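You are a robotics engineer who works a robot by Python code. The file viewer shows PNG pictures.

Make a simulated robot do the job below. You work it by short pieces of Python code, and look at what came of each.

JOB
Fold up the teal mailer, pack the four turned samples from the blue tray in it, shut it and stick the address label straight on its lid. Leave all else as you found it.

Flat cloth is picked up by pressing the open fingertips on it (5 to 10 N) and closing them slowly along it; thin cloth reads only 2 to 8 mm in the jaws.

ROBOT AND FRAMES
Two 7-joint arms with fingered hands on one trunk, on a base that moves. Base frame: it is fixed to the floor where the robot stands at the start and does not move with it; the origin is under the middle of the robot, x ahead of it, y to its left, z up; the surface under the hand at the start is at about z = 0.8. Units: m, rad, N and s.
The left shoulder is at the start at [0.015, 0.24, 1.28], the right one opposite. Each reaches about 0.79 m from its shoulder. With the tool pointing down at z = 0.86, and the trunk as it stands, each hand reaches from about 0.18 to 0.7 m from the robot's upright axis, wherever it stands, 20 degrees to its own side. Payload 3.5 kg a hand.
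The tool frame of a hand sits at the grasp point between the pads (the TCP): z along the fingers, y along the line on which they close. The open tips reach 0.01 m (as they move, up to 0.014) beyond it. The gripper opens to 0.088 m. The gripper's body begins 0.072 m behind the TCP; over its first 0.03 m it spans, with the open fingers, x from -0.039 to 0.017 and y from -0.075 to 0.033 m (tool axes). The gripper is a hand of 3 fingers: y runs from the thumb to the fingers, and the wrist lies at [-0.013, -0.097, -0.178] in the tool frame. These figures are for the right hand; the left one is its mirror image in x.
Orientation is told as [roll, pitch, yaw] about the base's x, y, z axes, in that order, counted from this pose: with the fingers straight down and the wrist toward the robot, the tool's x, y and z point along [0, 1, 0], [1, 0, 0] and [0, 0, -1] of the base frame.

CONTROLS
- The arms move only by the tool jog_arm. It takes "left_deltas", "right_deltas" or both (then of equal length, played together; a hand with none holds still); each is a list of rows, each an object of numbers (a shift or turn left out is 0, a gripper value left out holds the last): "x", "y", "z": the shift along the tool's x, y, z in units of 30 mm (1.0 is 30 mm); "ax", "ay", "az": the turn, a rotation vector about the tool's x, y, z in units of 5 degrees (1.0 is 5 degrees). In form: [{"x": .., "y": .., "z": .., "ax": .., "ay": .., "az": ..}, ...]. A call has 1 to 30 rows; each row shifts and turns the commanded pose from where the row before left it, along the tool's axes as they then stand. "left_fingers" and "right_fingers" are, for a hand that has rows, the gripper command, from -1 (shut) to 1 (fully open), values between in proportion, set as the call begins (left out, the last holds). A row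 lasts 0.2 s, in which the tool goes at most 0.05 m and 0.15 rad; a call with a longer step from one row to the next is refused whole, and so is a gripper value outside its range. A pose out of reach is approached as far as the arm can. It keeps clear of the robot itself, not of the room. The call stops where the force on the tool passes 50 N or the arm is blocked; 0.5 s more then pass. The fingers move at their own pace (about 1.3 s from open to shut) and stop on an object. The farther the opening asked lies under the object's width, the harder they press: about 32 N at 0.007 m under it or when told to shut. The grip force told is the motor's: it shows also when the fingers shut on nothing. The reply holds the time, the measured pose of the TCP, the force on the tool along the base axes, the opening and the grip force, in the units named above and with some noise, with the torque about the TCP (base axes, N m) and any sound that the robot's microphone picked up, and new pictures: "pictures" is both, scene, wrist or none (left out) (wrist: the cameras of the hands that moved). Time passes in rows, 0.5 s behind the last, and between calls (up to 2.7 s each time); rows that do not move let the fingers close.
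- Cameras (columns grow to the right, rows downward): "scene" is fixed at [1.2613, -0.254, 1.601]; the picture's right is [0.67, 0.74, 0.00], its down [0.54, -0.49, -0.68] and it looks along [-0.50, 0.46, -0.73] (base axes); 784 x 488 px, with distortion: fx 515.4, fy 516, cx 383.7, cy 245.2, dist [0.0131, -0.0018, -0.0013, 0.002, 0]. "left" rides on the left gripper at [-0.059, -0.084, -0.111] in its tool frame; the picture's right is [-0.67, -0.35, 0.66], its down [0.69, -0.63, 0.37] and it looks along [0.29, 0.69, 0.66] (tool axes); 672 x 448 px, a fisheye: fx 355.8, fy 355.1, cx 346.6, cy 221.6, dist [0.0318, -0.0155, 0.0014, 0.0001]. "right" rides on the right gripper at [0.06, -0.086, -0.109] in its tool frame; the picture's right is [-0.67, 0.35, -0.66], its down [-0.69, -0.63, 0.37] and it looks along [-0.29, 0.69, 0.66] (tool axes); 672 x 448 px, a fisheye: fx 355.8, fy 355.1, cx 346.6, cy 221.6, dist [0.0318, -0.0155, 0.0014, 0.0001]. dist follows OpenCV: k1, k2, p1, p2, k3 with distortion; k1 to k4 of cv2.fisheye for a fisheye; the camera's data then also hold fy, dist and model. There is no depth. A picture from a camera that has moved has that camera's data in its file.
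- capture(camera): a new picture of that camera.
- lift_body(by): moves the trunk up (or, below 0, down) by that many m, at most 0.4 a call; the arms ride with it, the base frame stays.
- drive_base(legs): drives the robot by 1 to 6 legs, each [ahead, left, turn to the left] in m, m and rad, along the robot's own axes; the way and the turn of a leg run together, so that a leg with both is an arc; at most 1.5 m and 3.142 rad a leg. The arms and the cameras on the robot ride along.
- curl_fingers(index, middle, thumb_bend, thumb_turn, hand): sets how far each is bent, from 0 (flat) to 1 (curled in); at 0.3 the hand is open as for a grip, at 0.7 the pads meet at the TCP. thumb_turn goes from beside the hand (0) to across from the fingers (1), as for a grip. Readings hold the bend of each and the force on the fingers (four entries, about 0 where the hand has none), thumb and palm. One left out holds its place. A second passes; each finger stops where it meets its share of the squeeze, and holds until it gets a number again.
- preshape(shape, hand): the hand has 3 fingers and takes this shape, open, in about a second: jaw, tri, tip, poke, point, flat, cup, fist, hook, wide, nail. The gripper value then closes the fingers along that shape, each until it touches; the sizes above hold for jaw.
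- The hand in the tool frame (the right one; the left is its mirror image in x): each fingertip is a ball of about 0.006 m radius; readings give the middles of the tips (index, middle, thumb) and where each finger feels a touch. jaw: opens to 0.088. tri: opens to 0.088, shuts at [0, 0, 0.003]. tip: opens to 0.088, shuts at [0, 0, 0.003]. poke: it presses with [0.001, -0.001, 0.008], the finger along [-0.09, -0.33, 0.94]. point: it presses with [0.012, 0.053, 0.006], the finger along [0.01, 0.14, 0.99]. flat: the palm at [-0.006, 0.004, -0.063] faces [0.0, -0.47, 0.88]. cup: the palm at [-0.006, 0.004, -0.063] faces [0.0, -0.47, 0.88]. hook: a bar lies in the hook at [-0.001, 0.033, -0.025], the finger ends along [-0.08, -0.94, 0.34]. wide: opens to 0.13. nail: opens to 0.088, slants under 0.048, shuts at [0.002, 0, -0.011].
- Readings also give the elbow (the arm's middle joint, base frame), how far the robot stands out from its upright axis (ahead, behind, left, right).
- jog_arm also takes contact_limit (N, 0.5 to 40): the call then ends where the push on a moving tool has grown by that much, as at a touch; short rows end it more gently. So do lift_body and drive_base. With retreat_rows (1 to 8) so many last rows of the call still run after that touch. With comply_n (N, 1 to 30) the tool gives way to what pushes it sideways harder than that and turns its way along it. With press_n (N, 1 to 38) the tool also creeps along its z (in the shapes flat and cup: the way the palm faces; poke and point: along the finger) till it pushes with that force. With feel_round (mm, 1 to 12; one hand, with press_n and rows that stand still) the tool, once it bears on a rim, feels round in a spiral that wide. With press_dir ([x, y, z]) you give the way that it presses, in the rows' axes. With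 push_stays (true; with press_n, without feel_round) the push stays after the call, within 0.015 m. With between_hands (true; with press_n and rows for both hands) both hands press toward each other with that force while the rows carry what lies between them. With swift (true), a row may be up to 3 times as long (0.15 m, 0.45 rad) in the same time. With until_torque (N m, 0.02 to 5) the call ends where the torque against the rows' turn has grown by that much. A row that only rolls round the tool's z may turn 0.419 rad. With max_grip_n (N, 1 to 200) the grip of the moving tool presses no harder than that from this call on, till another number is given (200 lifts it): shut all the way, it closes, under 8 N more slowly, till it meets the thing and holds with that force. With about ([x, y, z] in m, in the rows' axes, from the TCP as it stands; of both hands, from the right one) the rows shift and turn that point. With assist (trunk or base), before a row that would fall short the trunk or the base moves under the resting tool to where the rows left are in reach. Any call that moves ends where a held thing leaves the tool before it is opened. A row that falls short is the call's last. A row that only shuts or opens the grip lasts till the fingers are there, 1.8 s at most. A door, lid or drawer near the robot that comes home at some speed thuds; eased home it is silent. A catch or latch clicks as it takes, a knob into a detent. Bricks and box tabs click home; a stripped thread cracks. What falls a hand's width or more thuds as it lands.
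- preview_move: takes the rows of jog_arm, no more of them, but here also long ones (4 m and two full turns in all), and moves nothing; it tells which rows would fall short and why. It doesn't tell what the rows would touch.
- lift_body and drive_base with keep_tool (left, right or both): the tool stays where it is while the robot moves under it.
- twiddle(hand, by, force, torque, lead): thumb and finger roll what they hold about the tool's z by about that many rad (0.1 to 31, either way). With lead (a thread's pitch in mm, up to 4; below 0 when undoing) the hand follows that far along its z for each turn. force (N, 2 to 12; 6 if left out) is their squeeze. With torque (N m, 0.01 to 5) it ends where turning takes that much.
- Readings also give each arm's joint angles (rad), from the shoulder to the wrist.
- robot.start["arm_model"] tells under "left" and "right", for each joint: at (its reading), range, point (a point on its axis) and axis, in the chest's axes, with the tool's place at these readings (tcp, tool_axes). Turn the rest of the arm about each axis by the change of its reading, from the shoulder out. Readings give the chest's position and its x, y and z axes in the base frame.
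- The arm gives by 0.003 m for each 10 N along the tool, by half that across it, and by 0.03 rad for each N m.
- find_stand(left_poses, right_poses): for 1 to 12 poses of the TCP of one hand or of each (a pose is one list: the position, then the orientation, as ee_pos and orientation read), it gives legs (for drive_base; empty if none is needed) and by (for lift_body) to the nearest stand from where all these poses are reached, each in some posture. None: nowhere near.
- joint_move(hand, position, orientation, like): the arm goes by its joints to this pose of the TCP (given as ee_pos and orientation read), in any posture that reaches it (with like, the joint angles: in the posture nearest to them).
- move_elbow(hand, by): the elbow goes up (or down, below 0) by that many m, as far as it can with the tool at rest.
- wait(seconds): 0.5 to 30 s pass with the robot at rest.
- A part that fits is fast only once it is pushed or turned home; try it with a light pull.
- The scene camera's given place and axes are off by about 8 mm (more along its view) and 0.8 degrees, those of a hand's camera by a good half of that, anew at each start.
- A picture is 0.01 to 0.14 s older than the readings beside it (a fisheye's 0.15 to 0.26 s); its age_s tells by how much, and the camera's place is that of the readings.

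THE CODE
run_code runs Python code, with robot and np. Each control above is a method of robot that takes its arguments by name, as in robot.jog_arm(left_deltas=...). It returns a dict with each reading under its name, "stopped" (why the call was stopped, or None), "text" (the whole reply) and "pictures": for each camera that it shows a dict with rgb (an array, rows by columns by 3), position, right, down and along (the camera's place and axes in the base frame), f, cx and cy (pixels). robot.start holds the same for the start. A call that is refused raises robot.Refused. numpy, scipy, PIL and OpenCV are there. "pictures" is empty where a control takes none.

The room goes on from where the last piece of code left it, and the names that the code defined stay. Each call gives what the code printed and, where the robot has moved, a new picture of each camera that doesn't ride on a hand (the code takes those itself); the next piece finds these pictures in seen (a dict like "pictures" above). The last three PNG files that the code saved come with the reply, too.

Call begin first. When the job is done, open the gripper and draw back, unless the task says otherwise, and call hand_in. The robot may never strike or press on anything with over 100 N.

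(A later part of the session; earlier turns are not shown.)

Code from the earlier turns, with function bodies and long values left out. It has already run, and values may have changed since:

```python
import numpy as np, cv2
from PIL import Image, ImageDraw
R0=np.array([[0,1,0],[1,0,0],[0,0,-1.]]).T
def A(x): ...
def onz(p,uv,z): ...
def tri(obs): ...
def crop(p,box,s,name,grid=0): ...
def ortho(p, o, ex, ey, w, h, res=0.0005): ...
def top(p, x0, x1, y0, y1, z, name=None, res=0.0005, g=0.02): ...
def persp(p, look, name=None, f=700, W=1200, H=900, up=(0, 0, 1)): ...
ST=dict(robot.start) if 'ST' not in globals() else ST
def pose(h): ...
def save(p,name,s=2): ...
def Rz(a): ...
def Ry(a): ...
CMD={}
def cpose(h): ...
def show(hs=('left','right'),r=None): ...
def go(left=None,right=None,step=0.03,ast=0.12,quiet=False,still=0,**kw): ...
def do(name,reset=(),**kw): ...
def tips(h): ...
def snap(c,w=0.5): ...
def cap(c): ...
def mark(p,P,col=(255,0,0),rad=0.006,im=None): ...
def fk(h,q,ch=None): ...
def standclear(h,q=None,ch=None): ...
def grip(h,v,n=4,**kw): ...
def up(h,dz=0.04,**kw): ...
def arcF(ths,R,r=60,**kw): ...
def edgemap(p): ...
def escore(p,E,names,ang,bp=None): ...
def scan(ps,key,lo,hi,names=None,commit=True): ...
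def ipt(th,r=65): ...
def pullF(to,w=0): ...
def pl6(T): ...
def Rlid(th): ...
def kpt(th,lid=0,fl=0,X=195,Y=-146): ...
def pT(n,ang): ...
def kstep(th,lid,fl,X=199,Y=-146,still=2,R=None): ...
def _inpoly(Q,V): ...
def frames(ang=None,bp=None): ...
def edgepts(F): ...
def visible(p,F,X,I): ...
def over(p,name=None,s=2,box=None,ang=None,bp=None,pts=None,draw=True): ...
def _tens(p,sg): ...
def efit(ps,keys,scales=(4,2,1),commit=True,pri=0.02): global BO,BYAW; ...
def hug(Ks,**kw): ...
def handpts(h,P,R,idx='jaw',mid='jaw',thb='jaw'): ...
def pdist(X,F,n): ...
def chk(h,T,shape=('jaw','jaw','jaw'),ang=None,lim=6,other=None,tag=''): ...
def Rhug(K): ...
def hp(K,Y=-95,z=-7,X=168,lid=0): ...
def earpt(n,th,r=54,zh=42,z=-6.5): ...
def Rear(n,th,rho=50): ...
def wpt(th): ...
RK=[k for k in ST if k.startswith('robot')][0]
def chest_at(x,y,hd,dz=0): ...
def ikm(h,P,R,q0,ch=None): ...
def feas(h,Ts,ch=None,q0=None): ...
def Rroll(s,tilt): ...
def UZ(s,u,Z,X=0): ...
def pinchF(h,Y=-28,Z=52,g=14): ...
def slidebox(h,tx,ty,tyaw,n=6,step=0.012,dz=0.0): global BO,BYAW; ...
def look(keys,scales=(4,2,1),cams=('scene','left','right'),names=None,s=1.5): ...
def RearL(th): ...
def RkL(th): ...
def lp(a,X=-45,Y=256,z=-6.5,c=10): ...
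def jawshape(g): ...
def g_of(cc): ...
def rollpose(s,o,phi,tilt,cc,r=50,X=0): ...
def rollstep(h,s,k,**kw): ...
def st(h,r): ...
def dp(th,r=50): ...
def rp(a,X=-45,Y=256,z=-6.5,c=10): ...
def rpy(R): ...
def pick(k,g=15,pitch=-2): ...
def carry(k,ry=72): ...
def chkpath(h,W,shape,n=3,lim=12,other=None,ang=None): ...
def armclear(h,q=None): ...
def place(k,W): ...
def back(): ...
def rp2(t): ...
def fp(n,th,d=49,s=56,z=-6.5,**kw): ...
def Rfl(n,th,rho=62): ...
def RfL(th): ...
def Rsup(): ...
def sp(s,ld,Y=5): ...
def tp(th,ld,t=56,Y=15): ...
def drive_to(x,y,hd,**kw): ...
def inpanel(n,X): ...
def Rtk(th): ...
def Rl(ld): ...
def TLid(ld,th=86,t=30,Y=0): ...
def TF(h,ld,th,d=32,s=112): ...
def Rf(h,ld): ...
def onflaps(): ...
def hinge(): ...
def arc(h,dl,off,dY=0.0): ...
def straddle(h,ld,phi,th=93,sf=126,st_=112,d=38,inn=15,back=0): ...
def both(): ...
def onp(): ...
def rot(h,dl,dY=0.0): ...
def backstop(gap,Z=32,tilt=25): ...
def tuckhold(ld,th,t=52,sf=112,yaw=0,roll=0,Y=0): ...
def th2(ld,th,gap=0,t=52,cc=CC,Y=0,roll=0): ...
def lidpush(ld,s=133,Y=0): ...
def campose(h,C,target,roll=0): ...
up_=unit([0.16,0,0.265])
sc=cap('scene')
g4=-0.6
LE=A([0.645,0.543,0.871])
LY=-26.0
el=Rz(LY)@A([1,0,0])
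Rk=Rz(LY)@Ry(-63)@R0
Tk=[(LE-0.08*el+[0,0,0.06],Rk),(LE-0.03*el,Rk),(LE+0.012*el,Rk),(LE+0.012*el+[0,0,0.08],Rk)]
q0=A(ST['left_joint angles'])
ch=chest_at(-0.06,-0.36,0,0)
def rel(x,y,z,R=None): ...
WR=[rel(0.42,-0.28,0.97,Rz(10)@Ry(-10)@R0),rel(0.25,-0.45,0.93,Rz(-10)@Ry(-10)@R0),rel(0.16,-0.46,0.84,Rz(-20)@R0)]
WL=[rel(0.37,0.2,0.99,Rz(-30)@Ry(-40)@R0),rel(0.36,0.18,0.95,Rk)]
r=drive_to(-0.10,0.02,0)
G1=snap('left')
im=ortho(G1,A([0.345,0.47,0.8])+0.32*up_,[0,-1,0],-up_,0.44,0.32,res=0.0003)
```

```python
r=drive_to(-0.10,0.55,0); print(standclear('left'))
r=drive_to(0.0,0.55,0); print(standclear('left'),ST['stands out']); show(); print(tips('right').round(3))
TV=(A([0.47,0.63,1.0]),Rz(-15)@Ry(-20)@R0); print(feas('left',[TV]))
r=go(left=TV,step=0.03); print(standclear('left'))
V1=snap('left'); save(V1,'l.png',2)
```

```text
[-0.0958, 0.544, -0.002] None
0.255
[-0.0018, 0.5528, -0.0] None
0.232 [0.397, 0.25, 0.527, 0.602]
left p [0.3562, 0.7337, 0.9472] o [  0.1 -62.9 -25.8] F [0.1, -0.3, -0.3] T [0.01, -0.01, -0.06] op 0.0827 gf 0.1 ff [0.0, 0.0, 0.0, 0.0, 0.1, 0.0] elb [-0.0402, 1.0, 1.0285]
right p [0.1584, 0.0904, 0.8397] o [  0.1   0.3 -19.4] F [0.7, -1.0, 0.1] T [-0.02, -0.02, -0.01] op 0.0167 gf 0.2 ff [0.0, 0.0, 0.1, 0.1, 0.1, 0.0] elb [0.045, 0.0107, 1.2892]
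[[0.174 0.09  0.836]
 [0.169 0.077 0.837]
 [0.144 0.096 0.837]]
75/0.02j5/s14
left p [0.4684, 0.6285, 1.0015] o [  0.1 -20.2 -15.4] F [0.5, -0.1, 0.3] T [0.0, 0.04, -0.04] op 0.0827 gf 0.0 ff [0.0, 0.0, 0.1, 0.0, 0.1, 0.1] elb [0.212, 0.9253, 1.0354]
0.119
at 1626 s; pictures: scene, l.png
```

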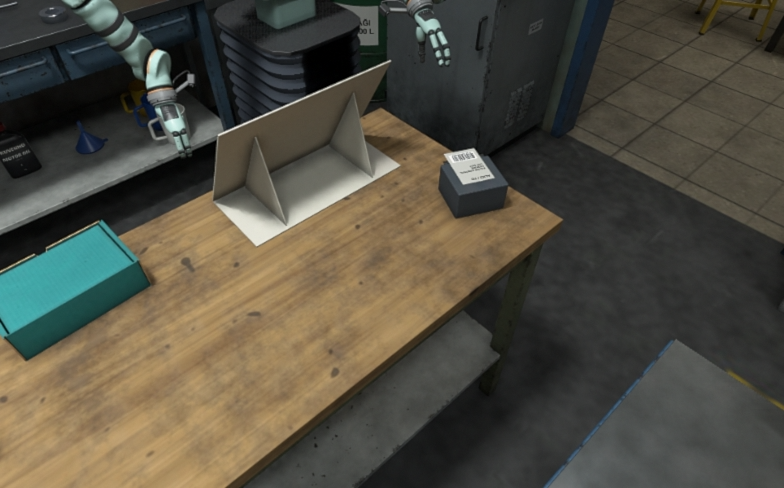

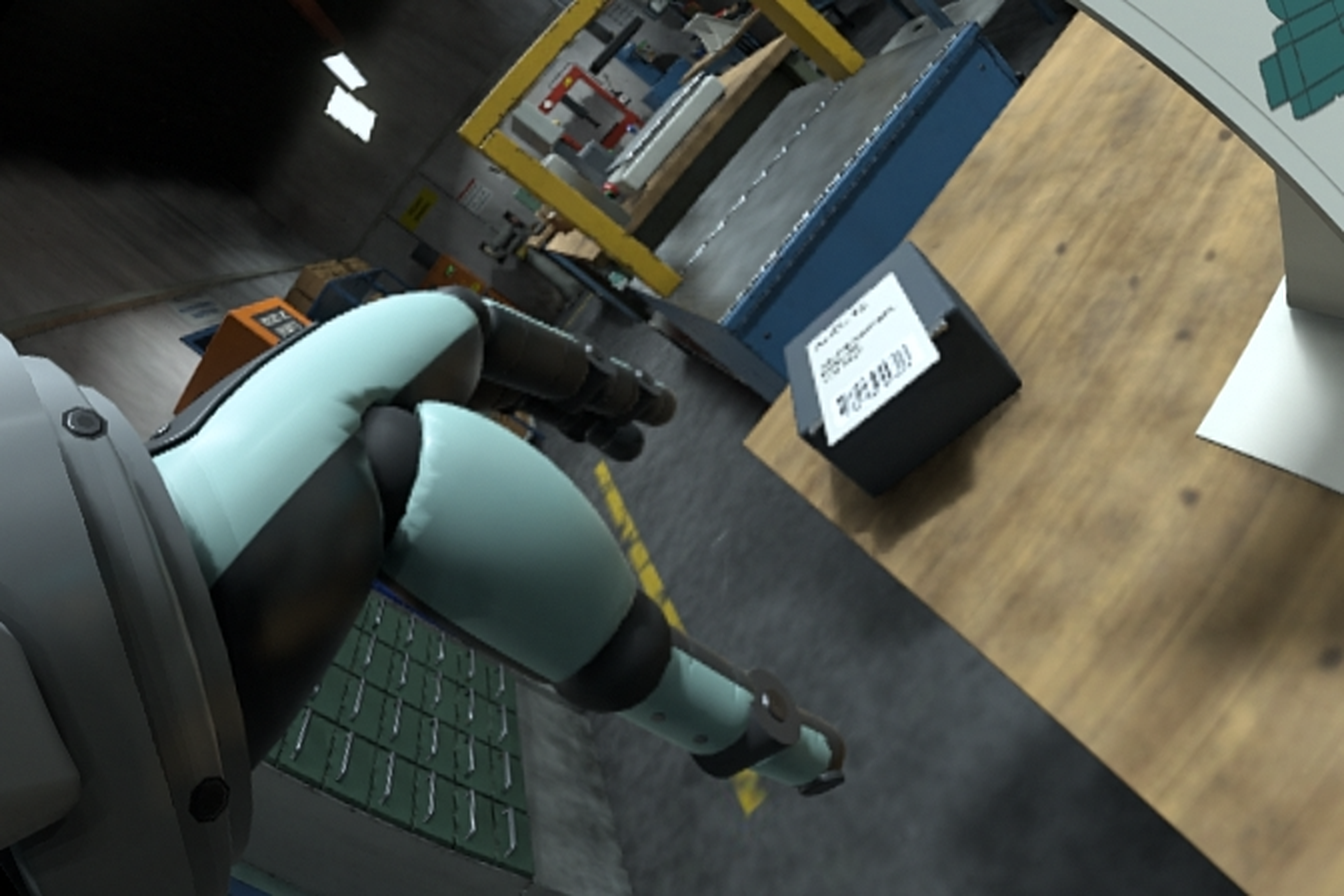

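```python
r=do('lift_body',by=-0.11,keep_tool='left'); show(); print(ST['chest position'],standclear('left'))
TV2=(A([0.59,0.61,0.98]),Rz(-18)@Ry(-12)@R0); print(feas('left',[TV2])); 
r=go(left=TV2,step=0.025); print(standclear('left')); V2=snap('left',1.0); save(V2,'a.png',2)
TV3=(LE-0.075*el+[0,0,0.03],Rk)
r=go(left=[(A([0.57,0.6,0.96]),Rz(-24)@Ry(-45)@R0),TV3],step=0.02); print(standclear('left')); V3=snap('left',1.0); save(V3,'b.png',2)
```

```text
left p [0.4688, 0.6292, 1.0014] o [  0.1 -20.3 -15.4] F [0.1, 0.7, 0.0] T [0.01, 0.0, -0.01] op 0.0827 gf 0.0 ff [0.0, 0.1, 0.0, 0.0, 0.0, 0.1] elb [0.295, 0.8986, 0.9545]
right p [0.1562, 0.0896, 0.73] o [  0.1   0.3 -19.5] F [0.0, -0.2, 0.3] T [0.0, 0.01, 0.03] op 0.0167 gf 0.1 ff [0.0, 0.0, 0.0, 0.0, 0.0, 0.1] elb [0.0719, 0.0134, 1.1816]
[0.0196, 0.5487, 1.1233] 0.119
0/0.71j4/s10
left p [0.5898, 0.611, 0.9803] o [  0.1 -11.8 -17.7] F [0.5, 1.0, 0.0] T [0.01, 0.03, 0.0] op 0.0827 gf 0.1 ff [0.0, 0.0, 0.0, 0.0, 0.0, 0.1] elb [0.3298, 0.8683, 0.9842]
0.106
left p [0.5777, 0.5746, 0.9019] o [ -0.6 -62.9 -25.6] F [0.0, 0.5, -0.1] T [0.0, 0.0, -0.01] op 0.0827 gf 0.1 ff [0.0, 0.1, 0.0, 0.0, 0.1, 0.0] elb [0.1691, 0.838, 0.8361]
0.099
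at 1634 s; pictures: scene, a.png, b.png
```

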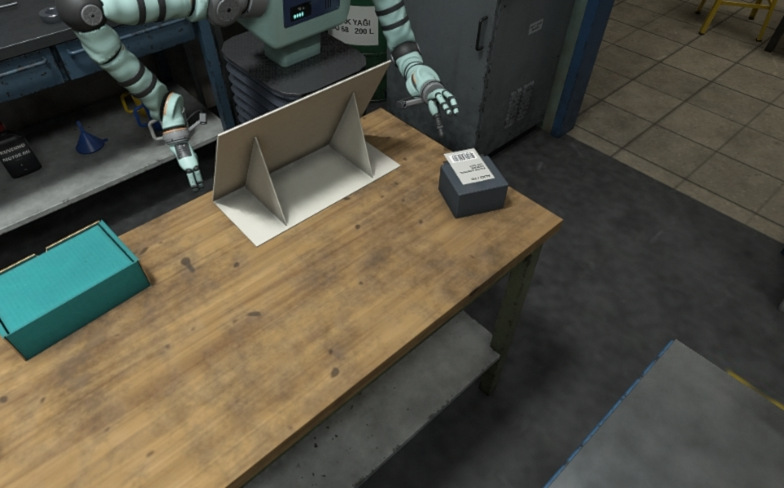

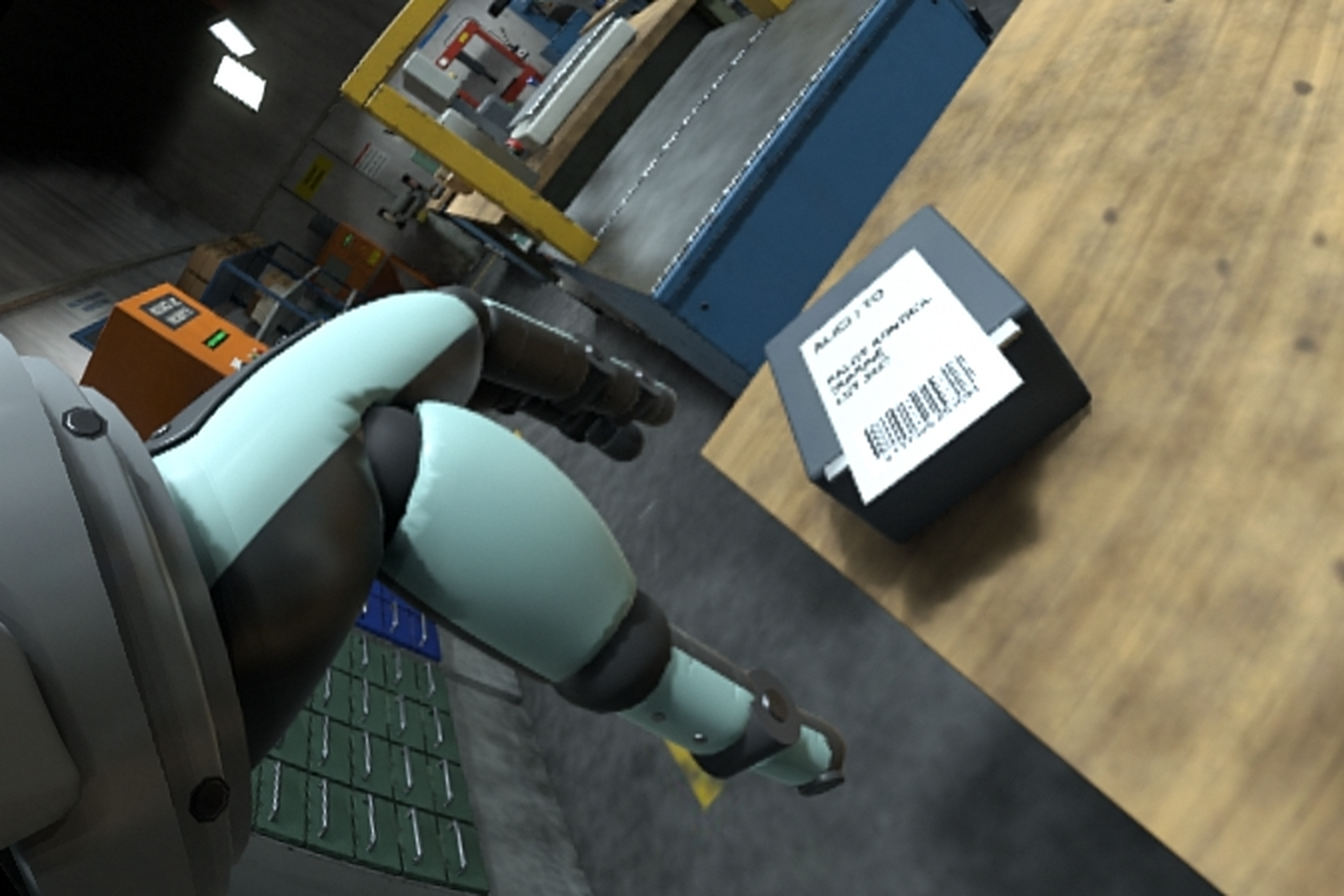

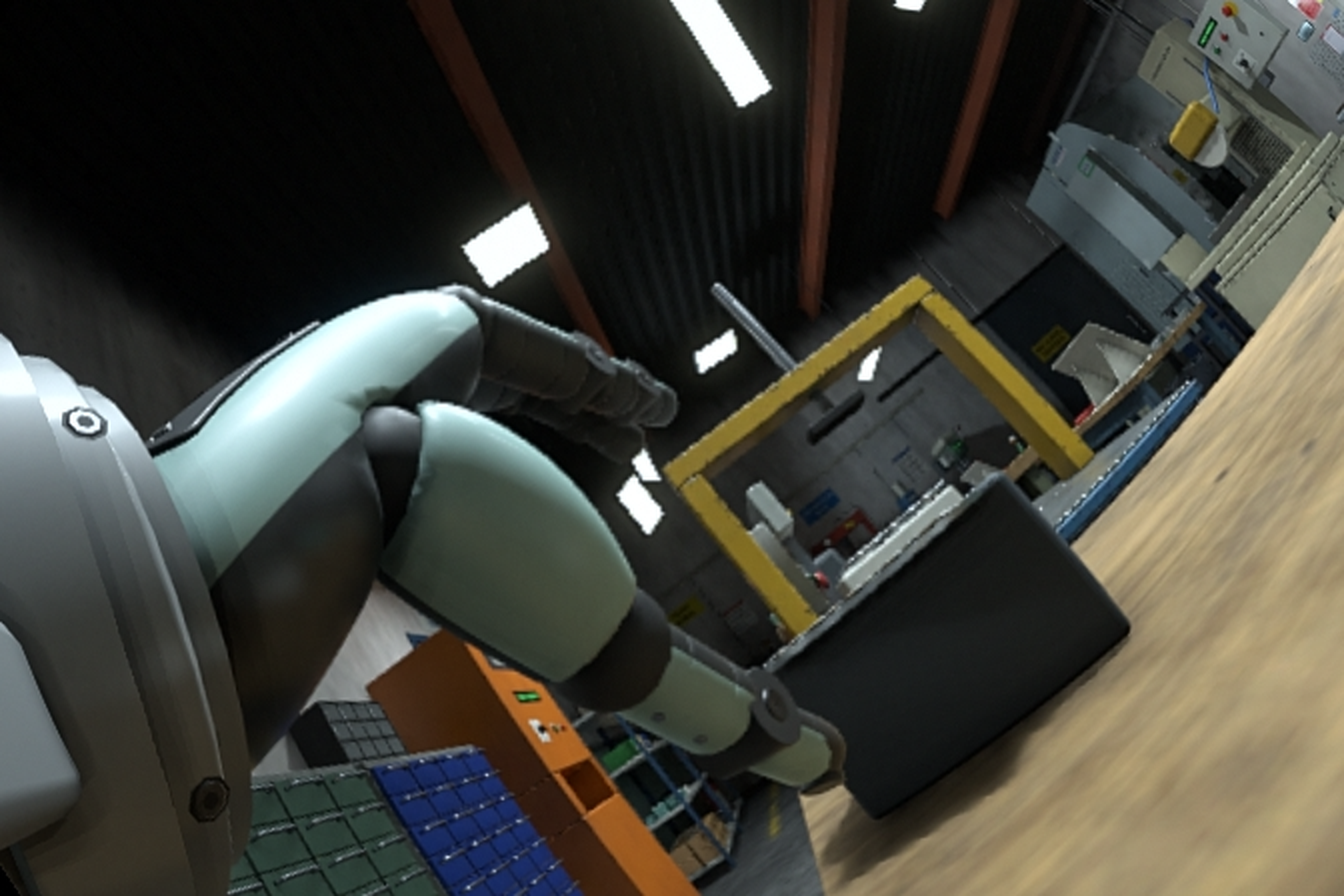

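```python
u2=lambda a:(A(a)+0.5)/2-0.5
c1=[u2(a) for a in [(807,347),(893,271),(941,358),(831,445)]]; c2=[u2(a) for a in [(799,345),(913,249),(1023,381),(865,504)]]
cs=[(494.7,177.6),(462.6,184.5),(443.2,153.6),(473.6,147.3)]
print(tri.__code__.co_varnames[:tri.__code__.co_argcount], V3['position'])
for i in range(4):
    print(tri([(V1,c1[i]),(V2,c2[i])]),tri([(V1,c1[i]),(V2,c2[i]),(sc,cs[i])]))
for z in (0.868,0.871,0.874):
    X=A([onz(V2,c,z) for c in c2]); print(z,X[:,:2].round(4).tolist(),[round(np.linalg.norm(X[i]-X[(i+1)%4])*1000,1) for i in range(4)])
persp(V3,LE,'a.png',f=1500,W=1200,H=700)
top(V2,0.61,0.81,0.42,0.62,0.871,'b.png',res=0.0002)
```

```text
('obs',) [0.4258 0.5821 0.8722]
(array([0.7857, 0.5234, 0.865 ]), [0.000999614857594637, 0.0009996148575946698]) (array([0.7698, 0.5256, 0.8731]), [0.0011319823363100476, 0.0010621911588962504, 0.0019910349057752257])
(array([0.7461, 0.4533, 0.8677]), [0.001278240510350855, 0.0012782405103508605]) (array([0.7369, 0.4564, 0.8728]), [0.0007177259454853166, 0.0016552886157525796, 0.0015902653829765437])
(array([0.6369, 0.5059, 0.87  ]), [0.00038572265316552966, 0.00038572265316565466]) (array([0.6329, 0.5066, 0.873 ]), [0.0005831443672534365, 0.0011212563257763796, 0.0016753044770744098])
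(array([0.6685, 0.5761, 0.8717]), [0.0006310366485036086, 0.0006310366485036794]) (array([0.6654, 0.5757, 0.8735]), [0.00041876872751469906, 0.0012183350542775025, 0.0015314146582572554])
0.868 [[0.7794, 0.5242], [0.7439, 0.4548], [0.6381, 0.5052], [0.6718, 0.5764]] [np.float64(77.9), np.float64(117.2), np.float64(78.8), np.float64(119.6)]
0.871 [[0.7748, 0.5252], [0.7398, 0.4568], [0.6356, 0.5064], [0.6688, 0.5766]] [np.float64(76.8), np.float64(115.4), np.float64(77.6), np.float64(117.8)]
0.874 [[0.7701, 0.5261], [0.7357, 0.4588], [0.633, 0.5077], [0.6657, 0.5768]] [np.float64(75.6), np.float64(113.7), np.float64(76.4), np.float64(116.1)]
at 1634 s; pictures: a.png, b.png
```

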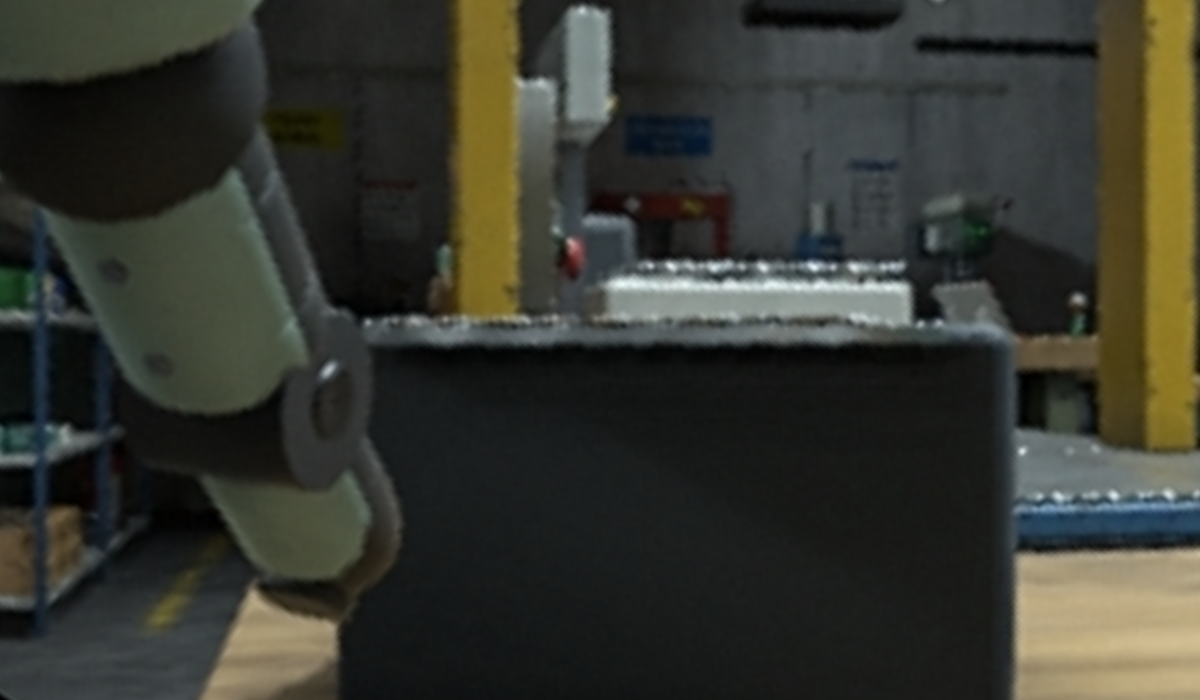

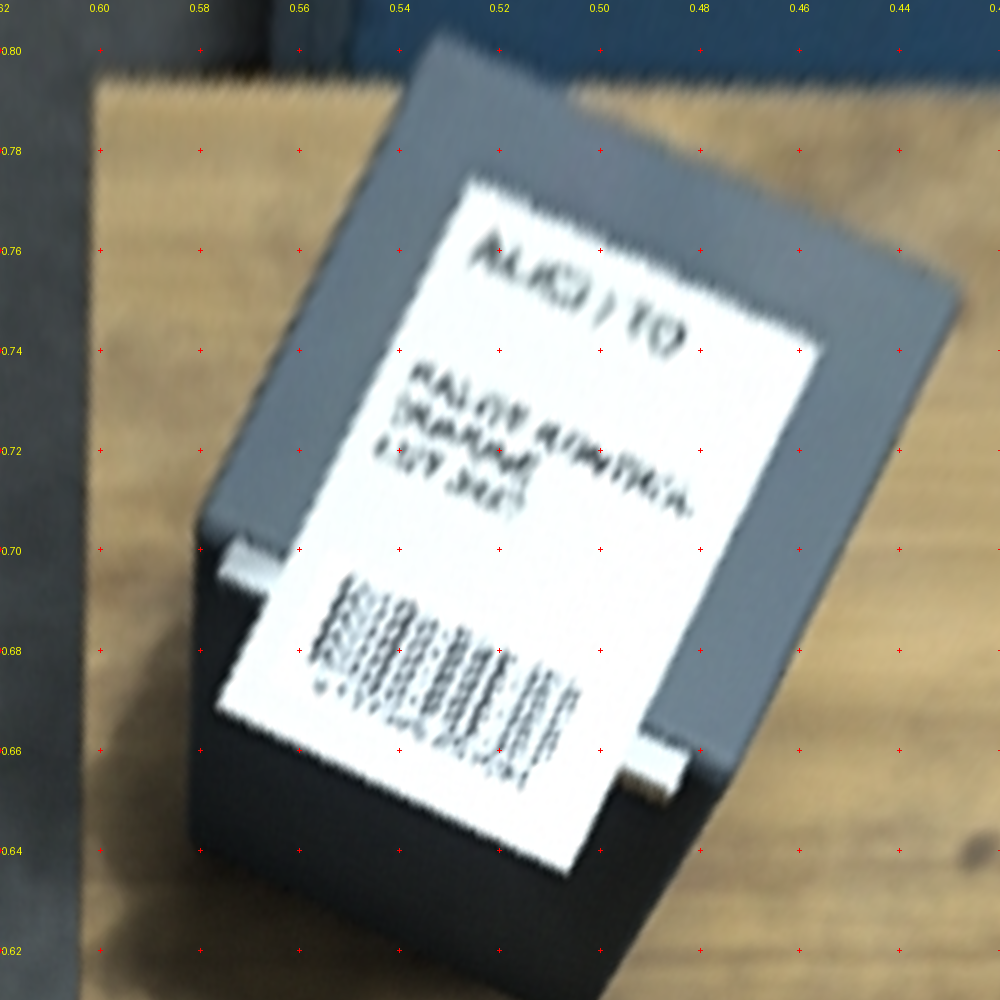

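```python
LE=A([0.6494,0.5422,0.874]); LY=-25.7; el=Rz(LY)@A([1,0,0]); et=Rz(LY)@A([0,1,0])
Rk=Rz(LY)@Ry(-64)@R0
r=grip('left',-0.42,6); print(ST['left_fingertips'])
Pk=LE+0.0125*el-Rk@A([0.001,0,0.003])
r=go(left=[(Pk-0.05*el+[0,0,0.005],Rk),(Pk-0.022*el,Rk)],step=0.012,still=1); print(standclear('left'))
def inlab(X): return ((A(X)-LE)@A([el,et,[0,0,1]]).T*1000).round(1)
print(inlab(tips('left')))
r=go(left=(Pk,Rk),step=0.004,still=1,contact_limit=2.5); print(inlab(tips('left')))
V4=snap('left',0.6); q=mark(V4,tips('left')); save(q,'a.png',2); persp(V4,LE+0.01*el,'b.png',f=1500,W=1200,H=700)
crop(cap('scene'),(400,100,530,230),7,'c.png')
```

```text
[[-0.0042, 0.0188, 0.0037], [0.0093, 0.0187, 0.0034], [0.0, -0.0207, 0.0016]]
left p [0.6381, 0.5477, 0.8749] o [  0.2 -63.8 -25.7] F [-0.6, -0.3, 0.5] T [-0.01, -0.03, 0.02] op 0.0255 gf 0.1 ff [0.0, 0.0, 0.0, 0.0, 0.1, 0.0] elb [0.1942, 0.7634, 0.8484]
0.11
[[ -0.9  -4.1  16.1]
 [ -1.3   9.4  16.2]
 [-20.3   0.1 -18.4]]
left p [0.6592, 0.5379, 0.8739] o [ -0.3 -64.2 -25.3] F [0.0, -0.1, -0.3] T [-0.02, -0.02, -0.01] op 0.0255 gf 0.1 ff [0.0, 0.1, 0.0, 0.1, 0.0, 0.0] elb [0.2115, 0.7421, 0.8574]
[[ 22.2  -3.8  15.2]
 [ 21.9   9.7  15.2]
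 [  3.1   0.3 -19.4]]
at 1641 s; pictures: scene, a.png, b.png, c.png
```

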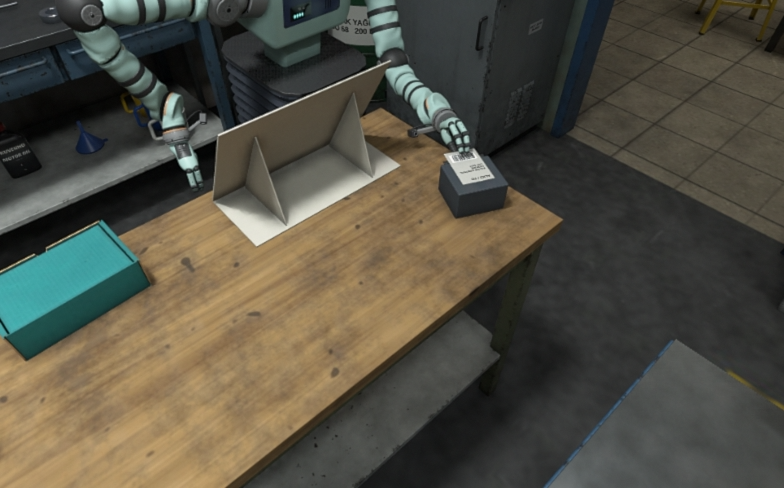

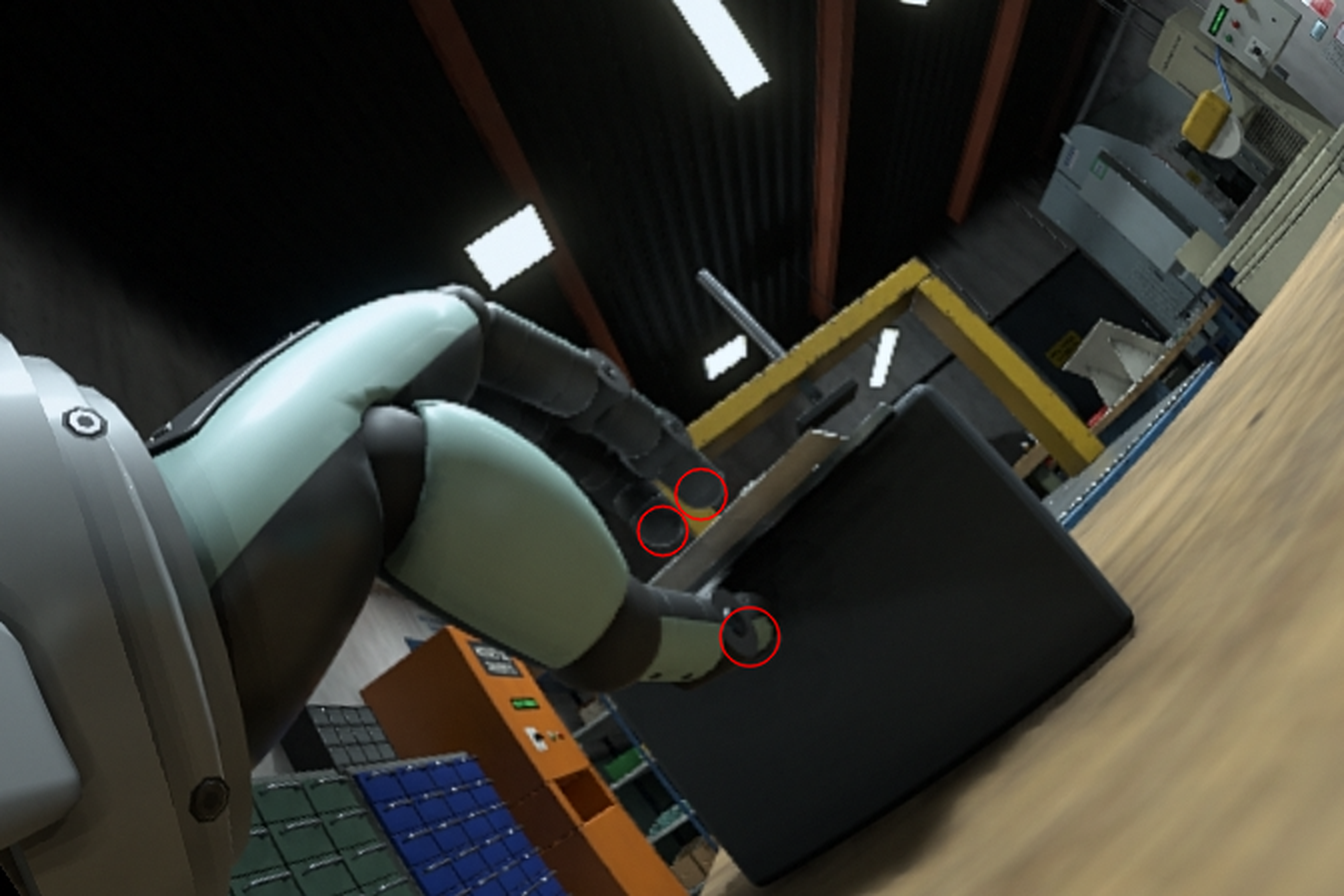

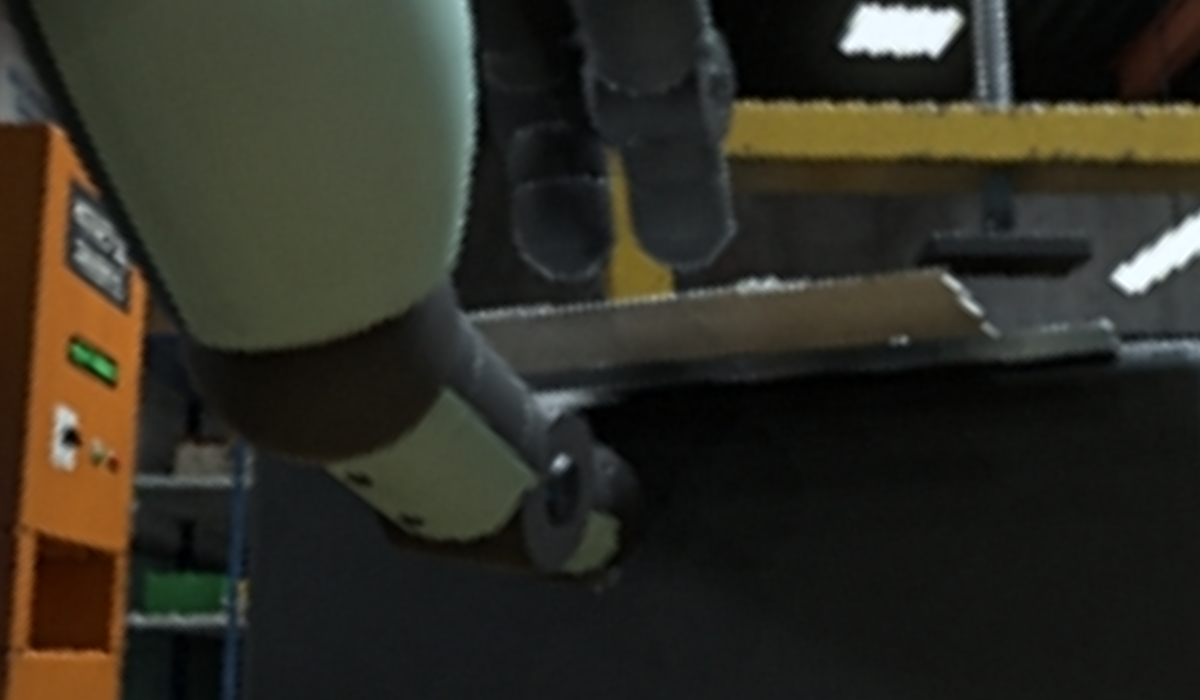

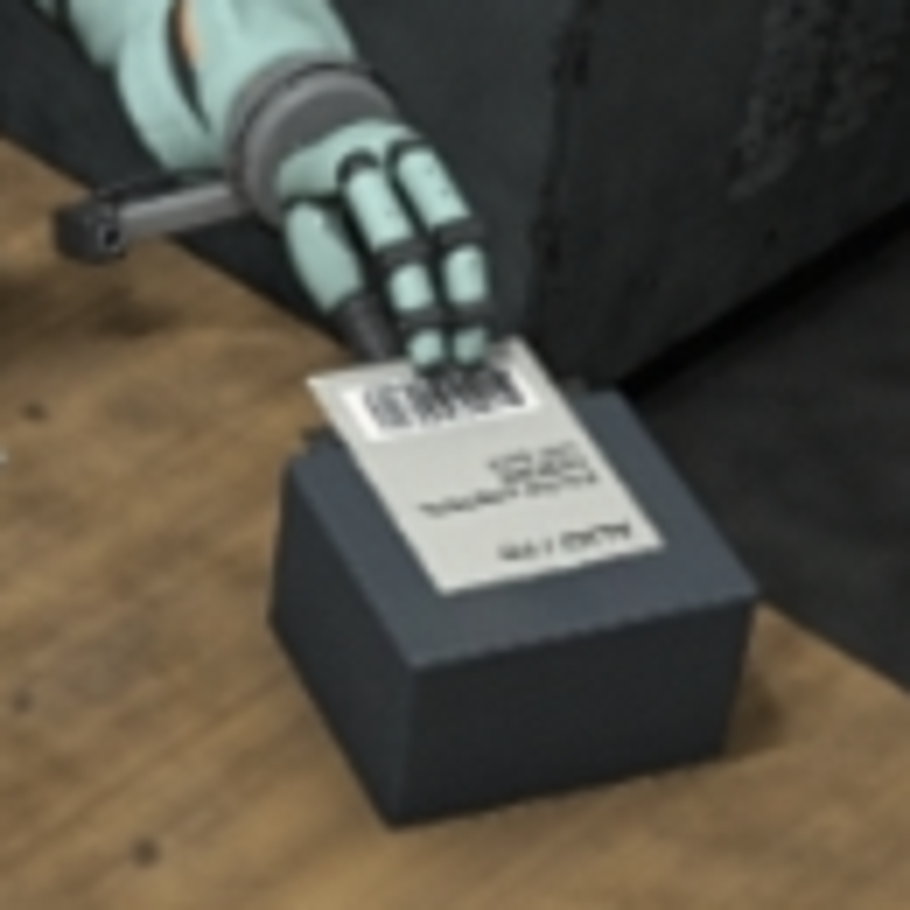

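```python
pv=persp(V4,LE+0.01*el,None,f=1500,W=1200,H=700)
X,e=tri([(pv,(940,269)),(V2,c2[2])]); print(inlab(X),e)
dz=float(np.clip(X[2]-0.874,-0.002,0.002))
P,R=cpose('left'); r=go(left=(P+[0,0,0.0012+dz]+0.0005*el,R),step=0.002,still=1,quiet=True); print(inlab(tips('left')))
r=grip('left',-1,9,max_grip_n=10); show('left'); print(inlab(tips('left')),r.get('left_touch'),r.get('left_mean force'))
V5=snap('left',0.6); persp(V5,LE+0.01*el,'b.png',f=1500,W=1200,H=700)
crop(cap('scene'),(400,100,530,230),7,'c.png')
```

```text
[ -1.8 -37.6   2. ] [0.0005574488024181749, 0.0005574488024184068]
[[ 21.1  -4.9  17.8]
 [ 20.7   8.6  17.8]
 [  2.   -0.8 -16.8]]
left p [0.6571, 0.537, 0.8778] o [ -0.1 -64.4 -25.4] F [0.5, -1.6, 2.8] T [-0.02, -0.07, -0.04] op 0.0 gf 10.0 ff [7.8, 3.9, 0.0, 0.0, 9.4, 0.0] elb [0.2116, 0.7419, 0.8567]
[[13.2 -5.7  5.1]
 [14.4  8.6  5.6]
 [ 7.8 -2.1 -3.4]] [[-0.0056, 0.0, 0.0048], [0.0116, 0.0004, 0.0085], [0.0008, -0.0057, -0.0054]] [0.39, -0.41, 1.48]
at 1645 s; pictures: scene, b.png, c.png
```

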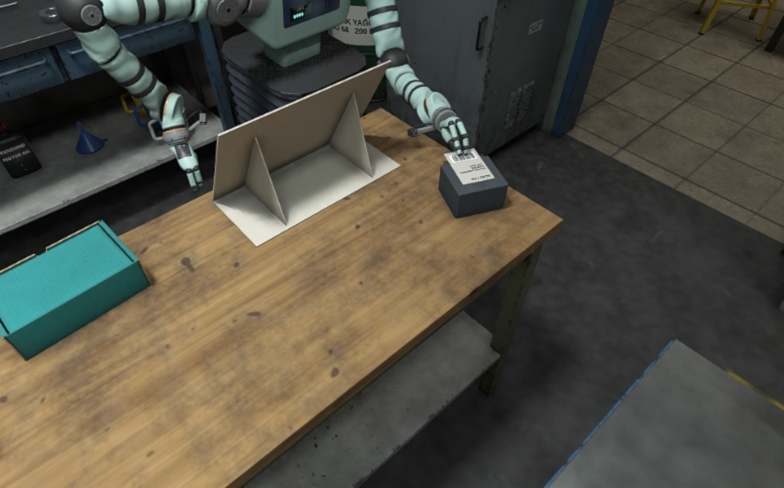

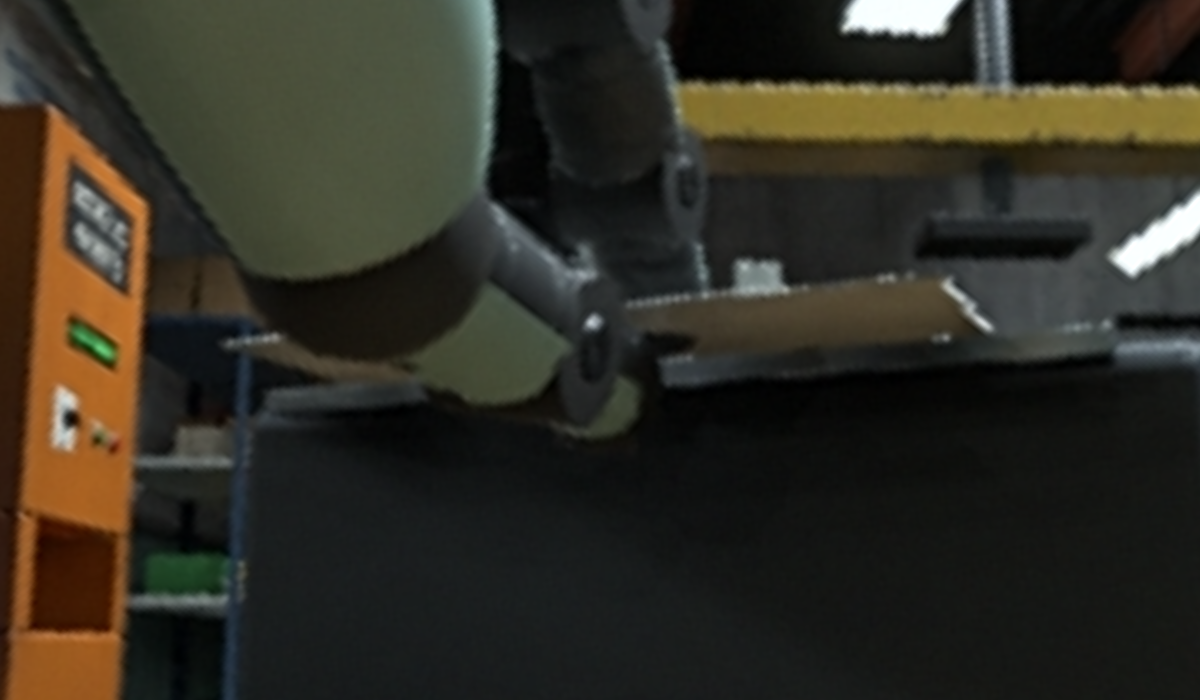

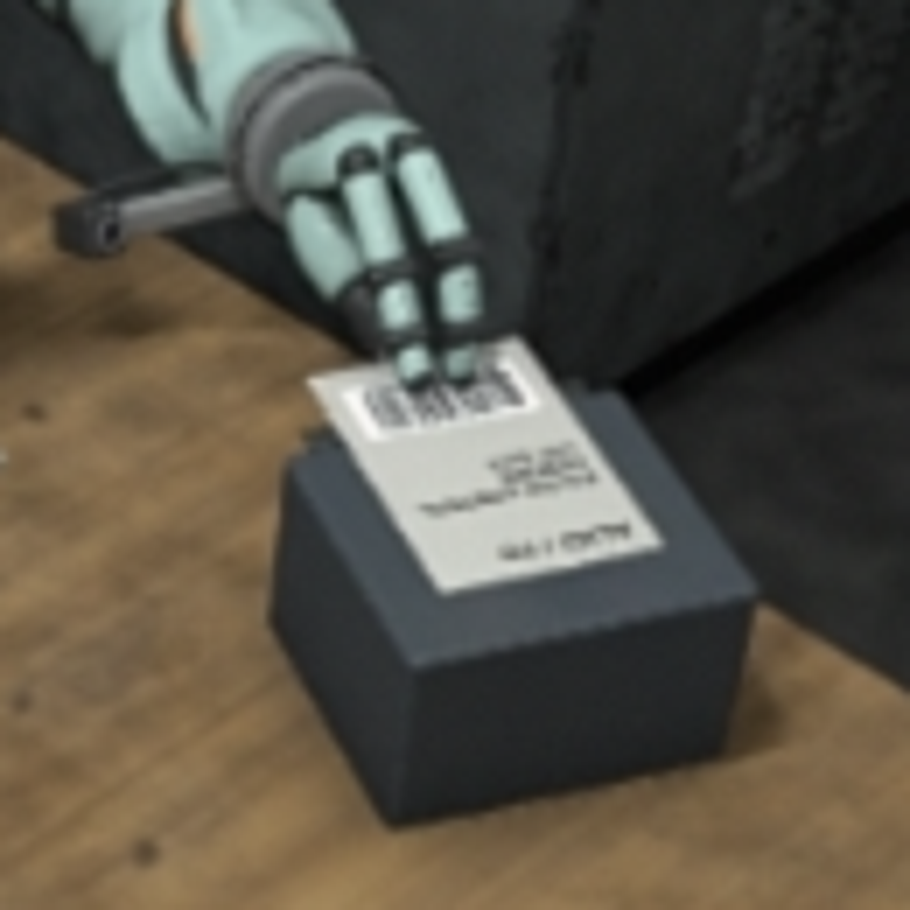

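```python
CMD['left']=pose('left')
def lt(r):
    P,R=pose('left'); t=r.get('left_touch') or []
    print(inlab(tips('left')).tolist(),'ff',ST['left_finger forces'],'F',r.get('left_mean force',ST['left_contact_force']),'touch',[None if x is None else (A(x)*1000).round(1).tolist() for x in t])
for k in range(4):
    r=up('left',0.004,step=0.002,still=2,quiet=True); lt(r)
    if r['stopped'] or np.linalg.norm(r.get('left_mean force',[0]))>8: break
V6=snap('left',0.6); persp(V6,LE+0.02*el,'b.png',f=1100,W=1200,H=700)
crop(cap('scene'),(400,100,530,230),7,'c.png')
```

```text
[[13.3, -4.6, 9.2], [13.6, 11.0, 9.3], [8.1, -0.1, 1.2]] ff [6.2, 3.5, 0.1, 0.1, 9.1, 0.1] F [0.28, 0.13, 0.42] touch [[-6.0, -1.1, 4.8], [10.4, -1.1, 6.0], [0.2, -4.7, -2.7]]
[[13.9, -5.7, 13.7], [13.5, 8.0, 14.2], [8.6, -1.2, 5.7]] ff [6.2, 2.5, 0.0, 0.0, 8.3, 0.1] F [-0.42, 0.08, 0.86] touch [[-5.2, -1.3, 5.3], [9.4, -1.1, 5.7], [0.2, -3.9, -2.0]]
[[13.7, -5.1, 17.5], [13.3, 8.6, 18.0], [8.5, -0.6, 9.5]] ff [5.6, 2.3, 0.0, 0.0, 7.7, 0.1] F [0.31, 0.0, 0.51] touch [[-4.6, -0.7, 4.3], [9.8, -1.8, 5.0], [-0.1, -3.3, 1.2]]
[[12.5, -5.8, 21.0], [12.1, 7.9, 21.5], [7.2, -1.3, 13.0]] ff [5.6, 2.3, 0.0, 0.0, 7.7, 0.0] F [-0.07, 0.25, 0.3] touch [[-3.5, -1.5, 4.2], [8.9, -1.5, 4.1], [0.0, -3.2, 1.1]]
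at 1649 s; pictures: scene, b.png, c.png
```

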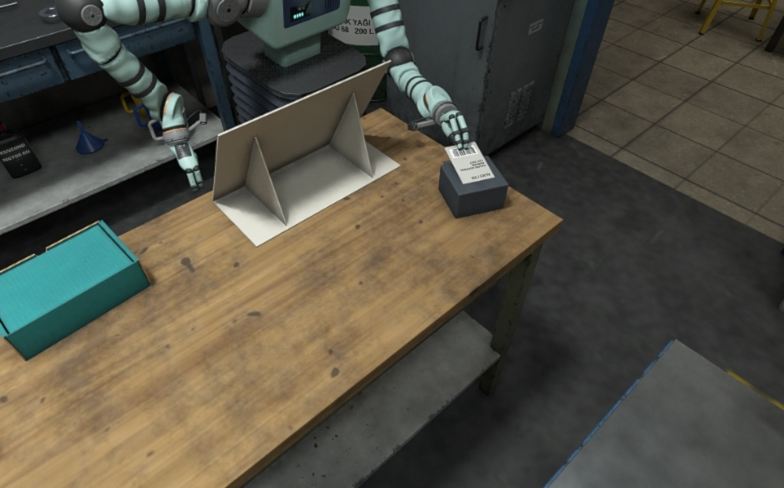

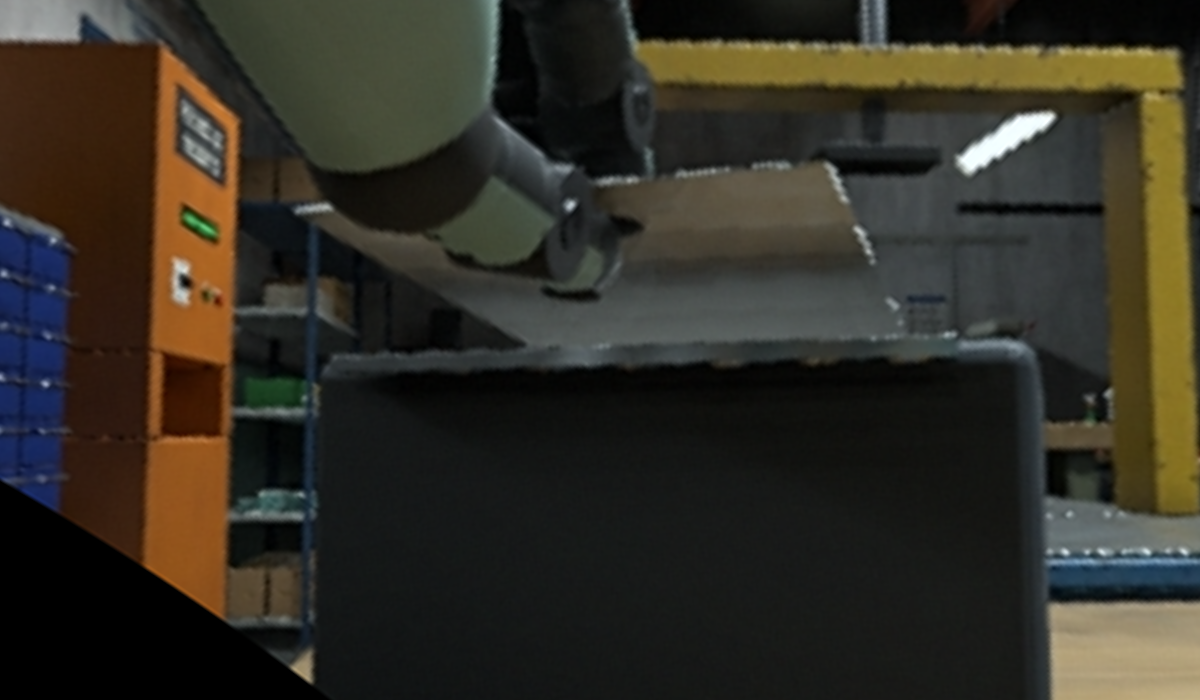

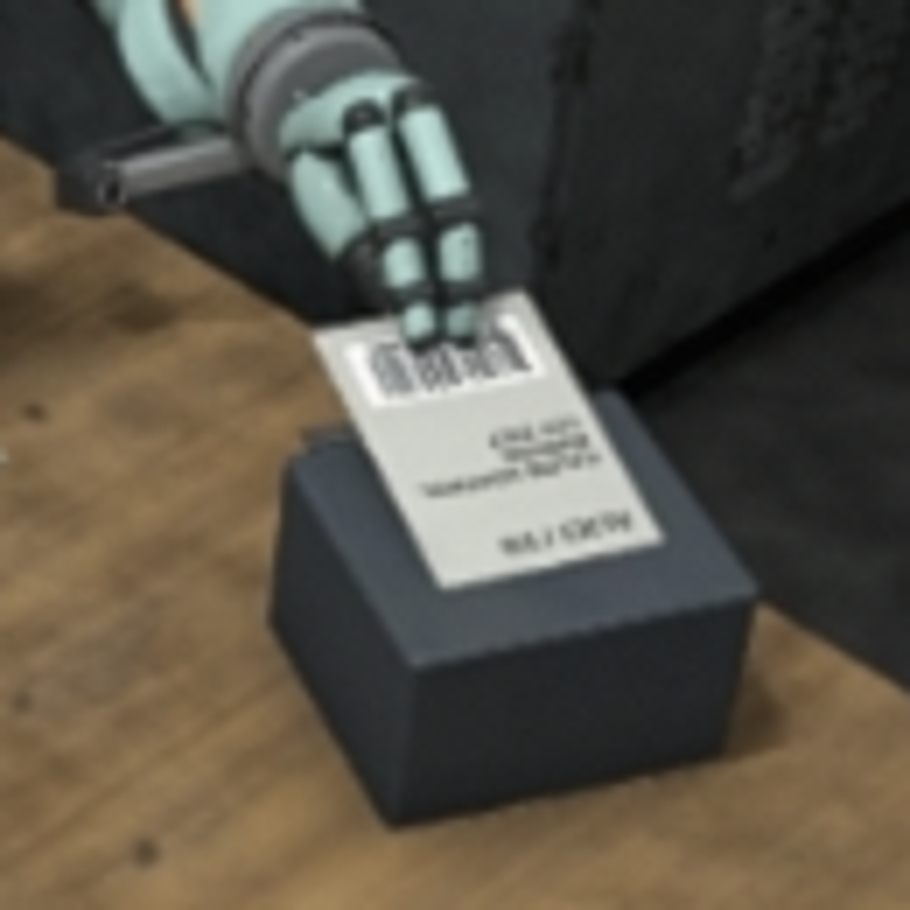

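```python
for k in range(4):
    P,R=cpose('left'); r=go(left=(P+[0,0,0.016]+0.001*el,R),step=0.003,still=2,quiet=True); lt(r)
    if r['stopped'] or np.linalg.norm(r.get('left_mean force',[0]))>6: break
print(standclear('left'))
V7=snap('left',0.6); save(V7,'a.png',2)
S7=cap('scene'); crop(S7,(400,80,530,210),7,'c.png',grid=10)
```

```text
[[14.0, -6.0, 37.3], [16.0, 8.2, 37.1], [8.8, -1.5, 29.3]] ff [5.6, 2.3, 0.1, 0.0, 7.9, 0.0] F [0.32, 0.03, 0.26] touch [[-4.4, -1.4, 3.3], [8.9, -1.0, 3.3], [-0.2, -2.3, 1.1]]
[[15.8, -4.7, 54.2], [17.8, 9.6, 54.0], [11.0, 1.0, 47.2]] ff [5.4, 2.6, 0.0, 0.1, 7.9, 0.0] F [0.06, 0.45, -0.28] touch [[-5.3, -1.9, 3.3], [8.9, -0.9, 3.0], [-0.3, -2.1, 1.4]]
[[16.8, -6.0, 69.3], [18.8, 8.2, 69.1], [12.0, -0.3, 62.3]] ff [5.4, 2.6, 0.0, 0.1, 8.0, 0.0] F [0.16, 0.11, -0.3] touch [[-5.1, -1.9, 3.4], [8.6, -1.6, 3.1], [-0.4, -1.4, 1.7]]
[[18.8, -3.8, 84.5], [20.8, 10.4, 84.3], [14.1, 1.9, 77.5]] ff [5.4, 2.6, 0.0, 0.0, 8.0, 0.1] F [0.1, -0.23, -0.46] touch [[-4.7, -1.6, 2.4], [8.9, -0.8, 3.0], [-0.2, -1.9, 2.3]]
0.089
at 1657 s; pictures: scene, a.png, c.png
```

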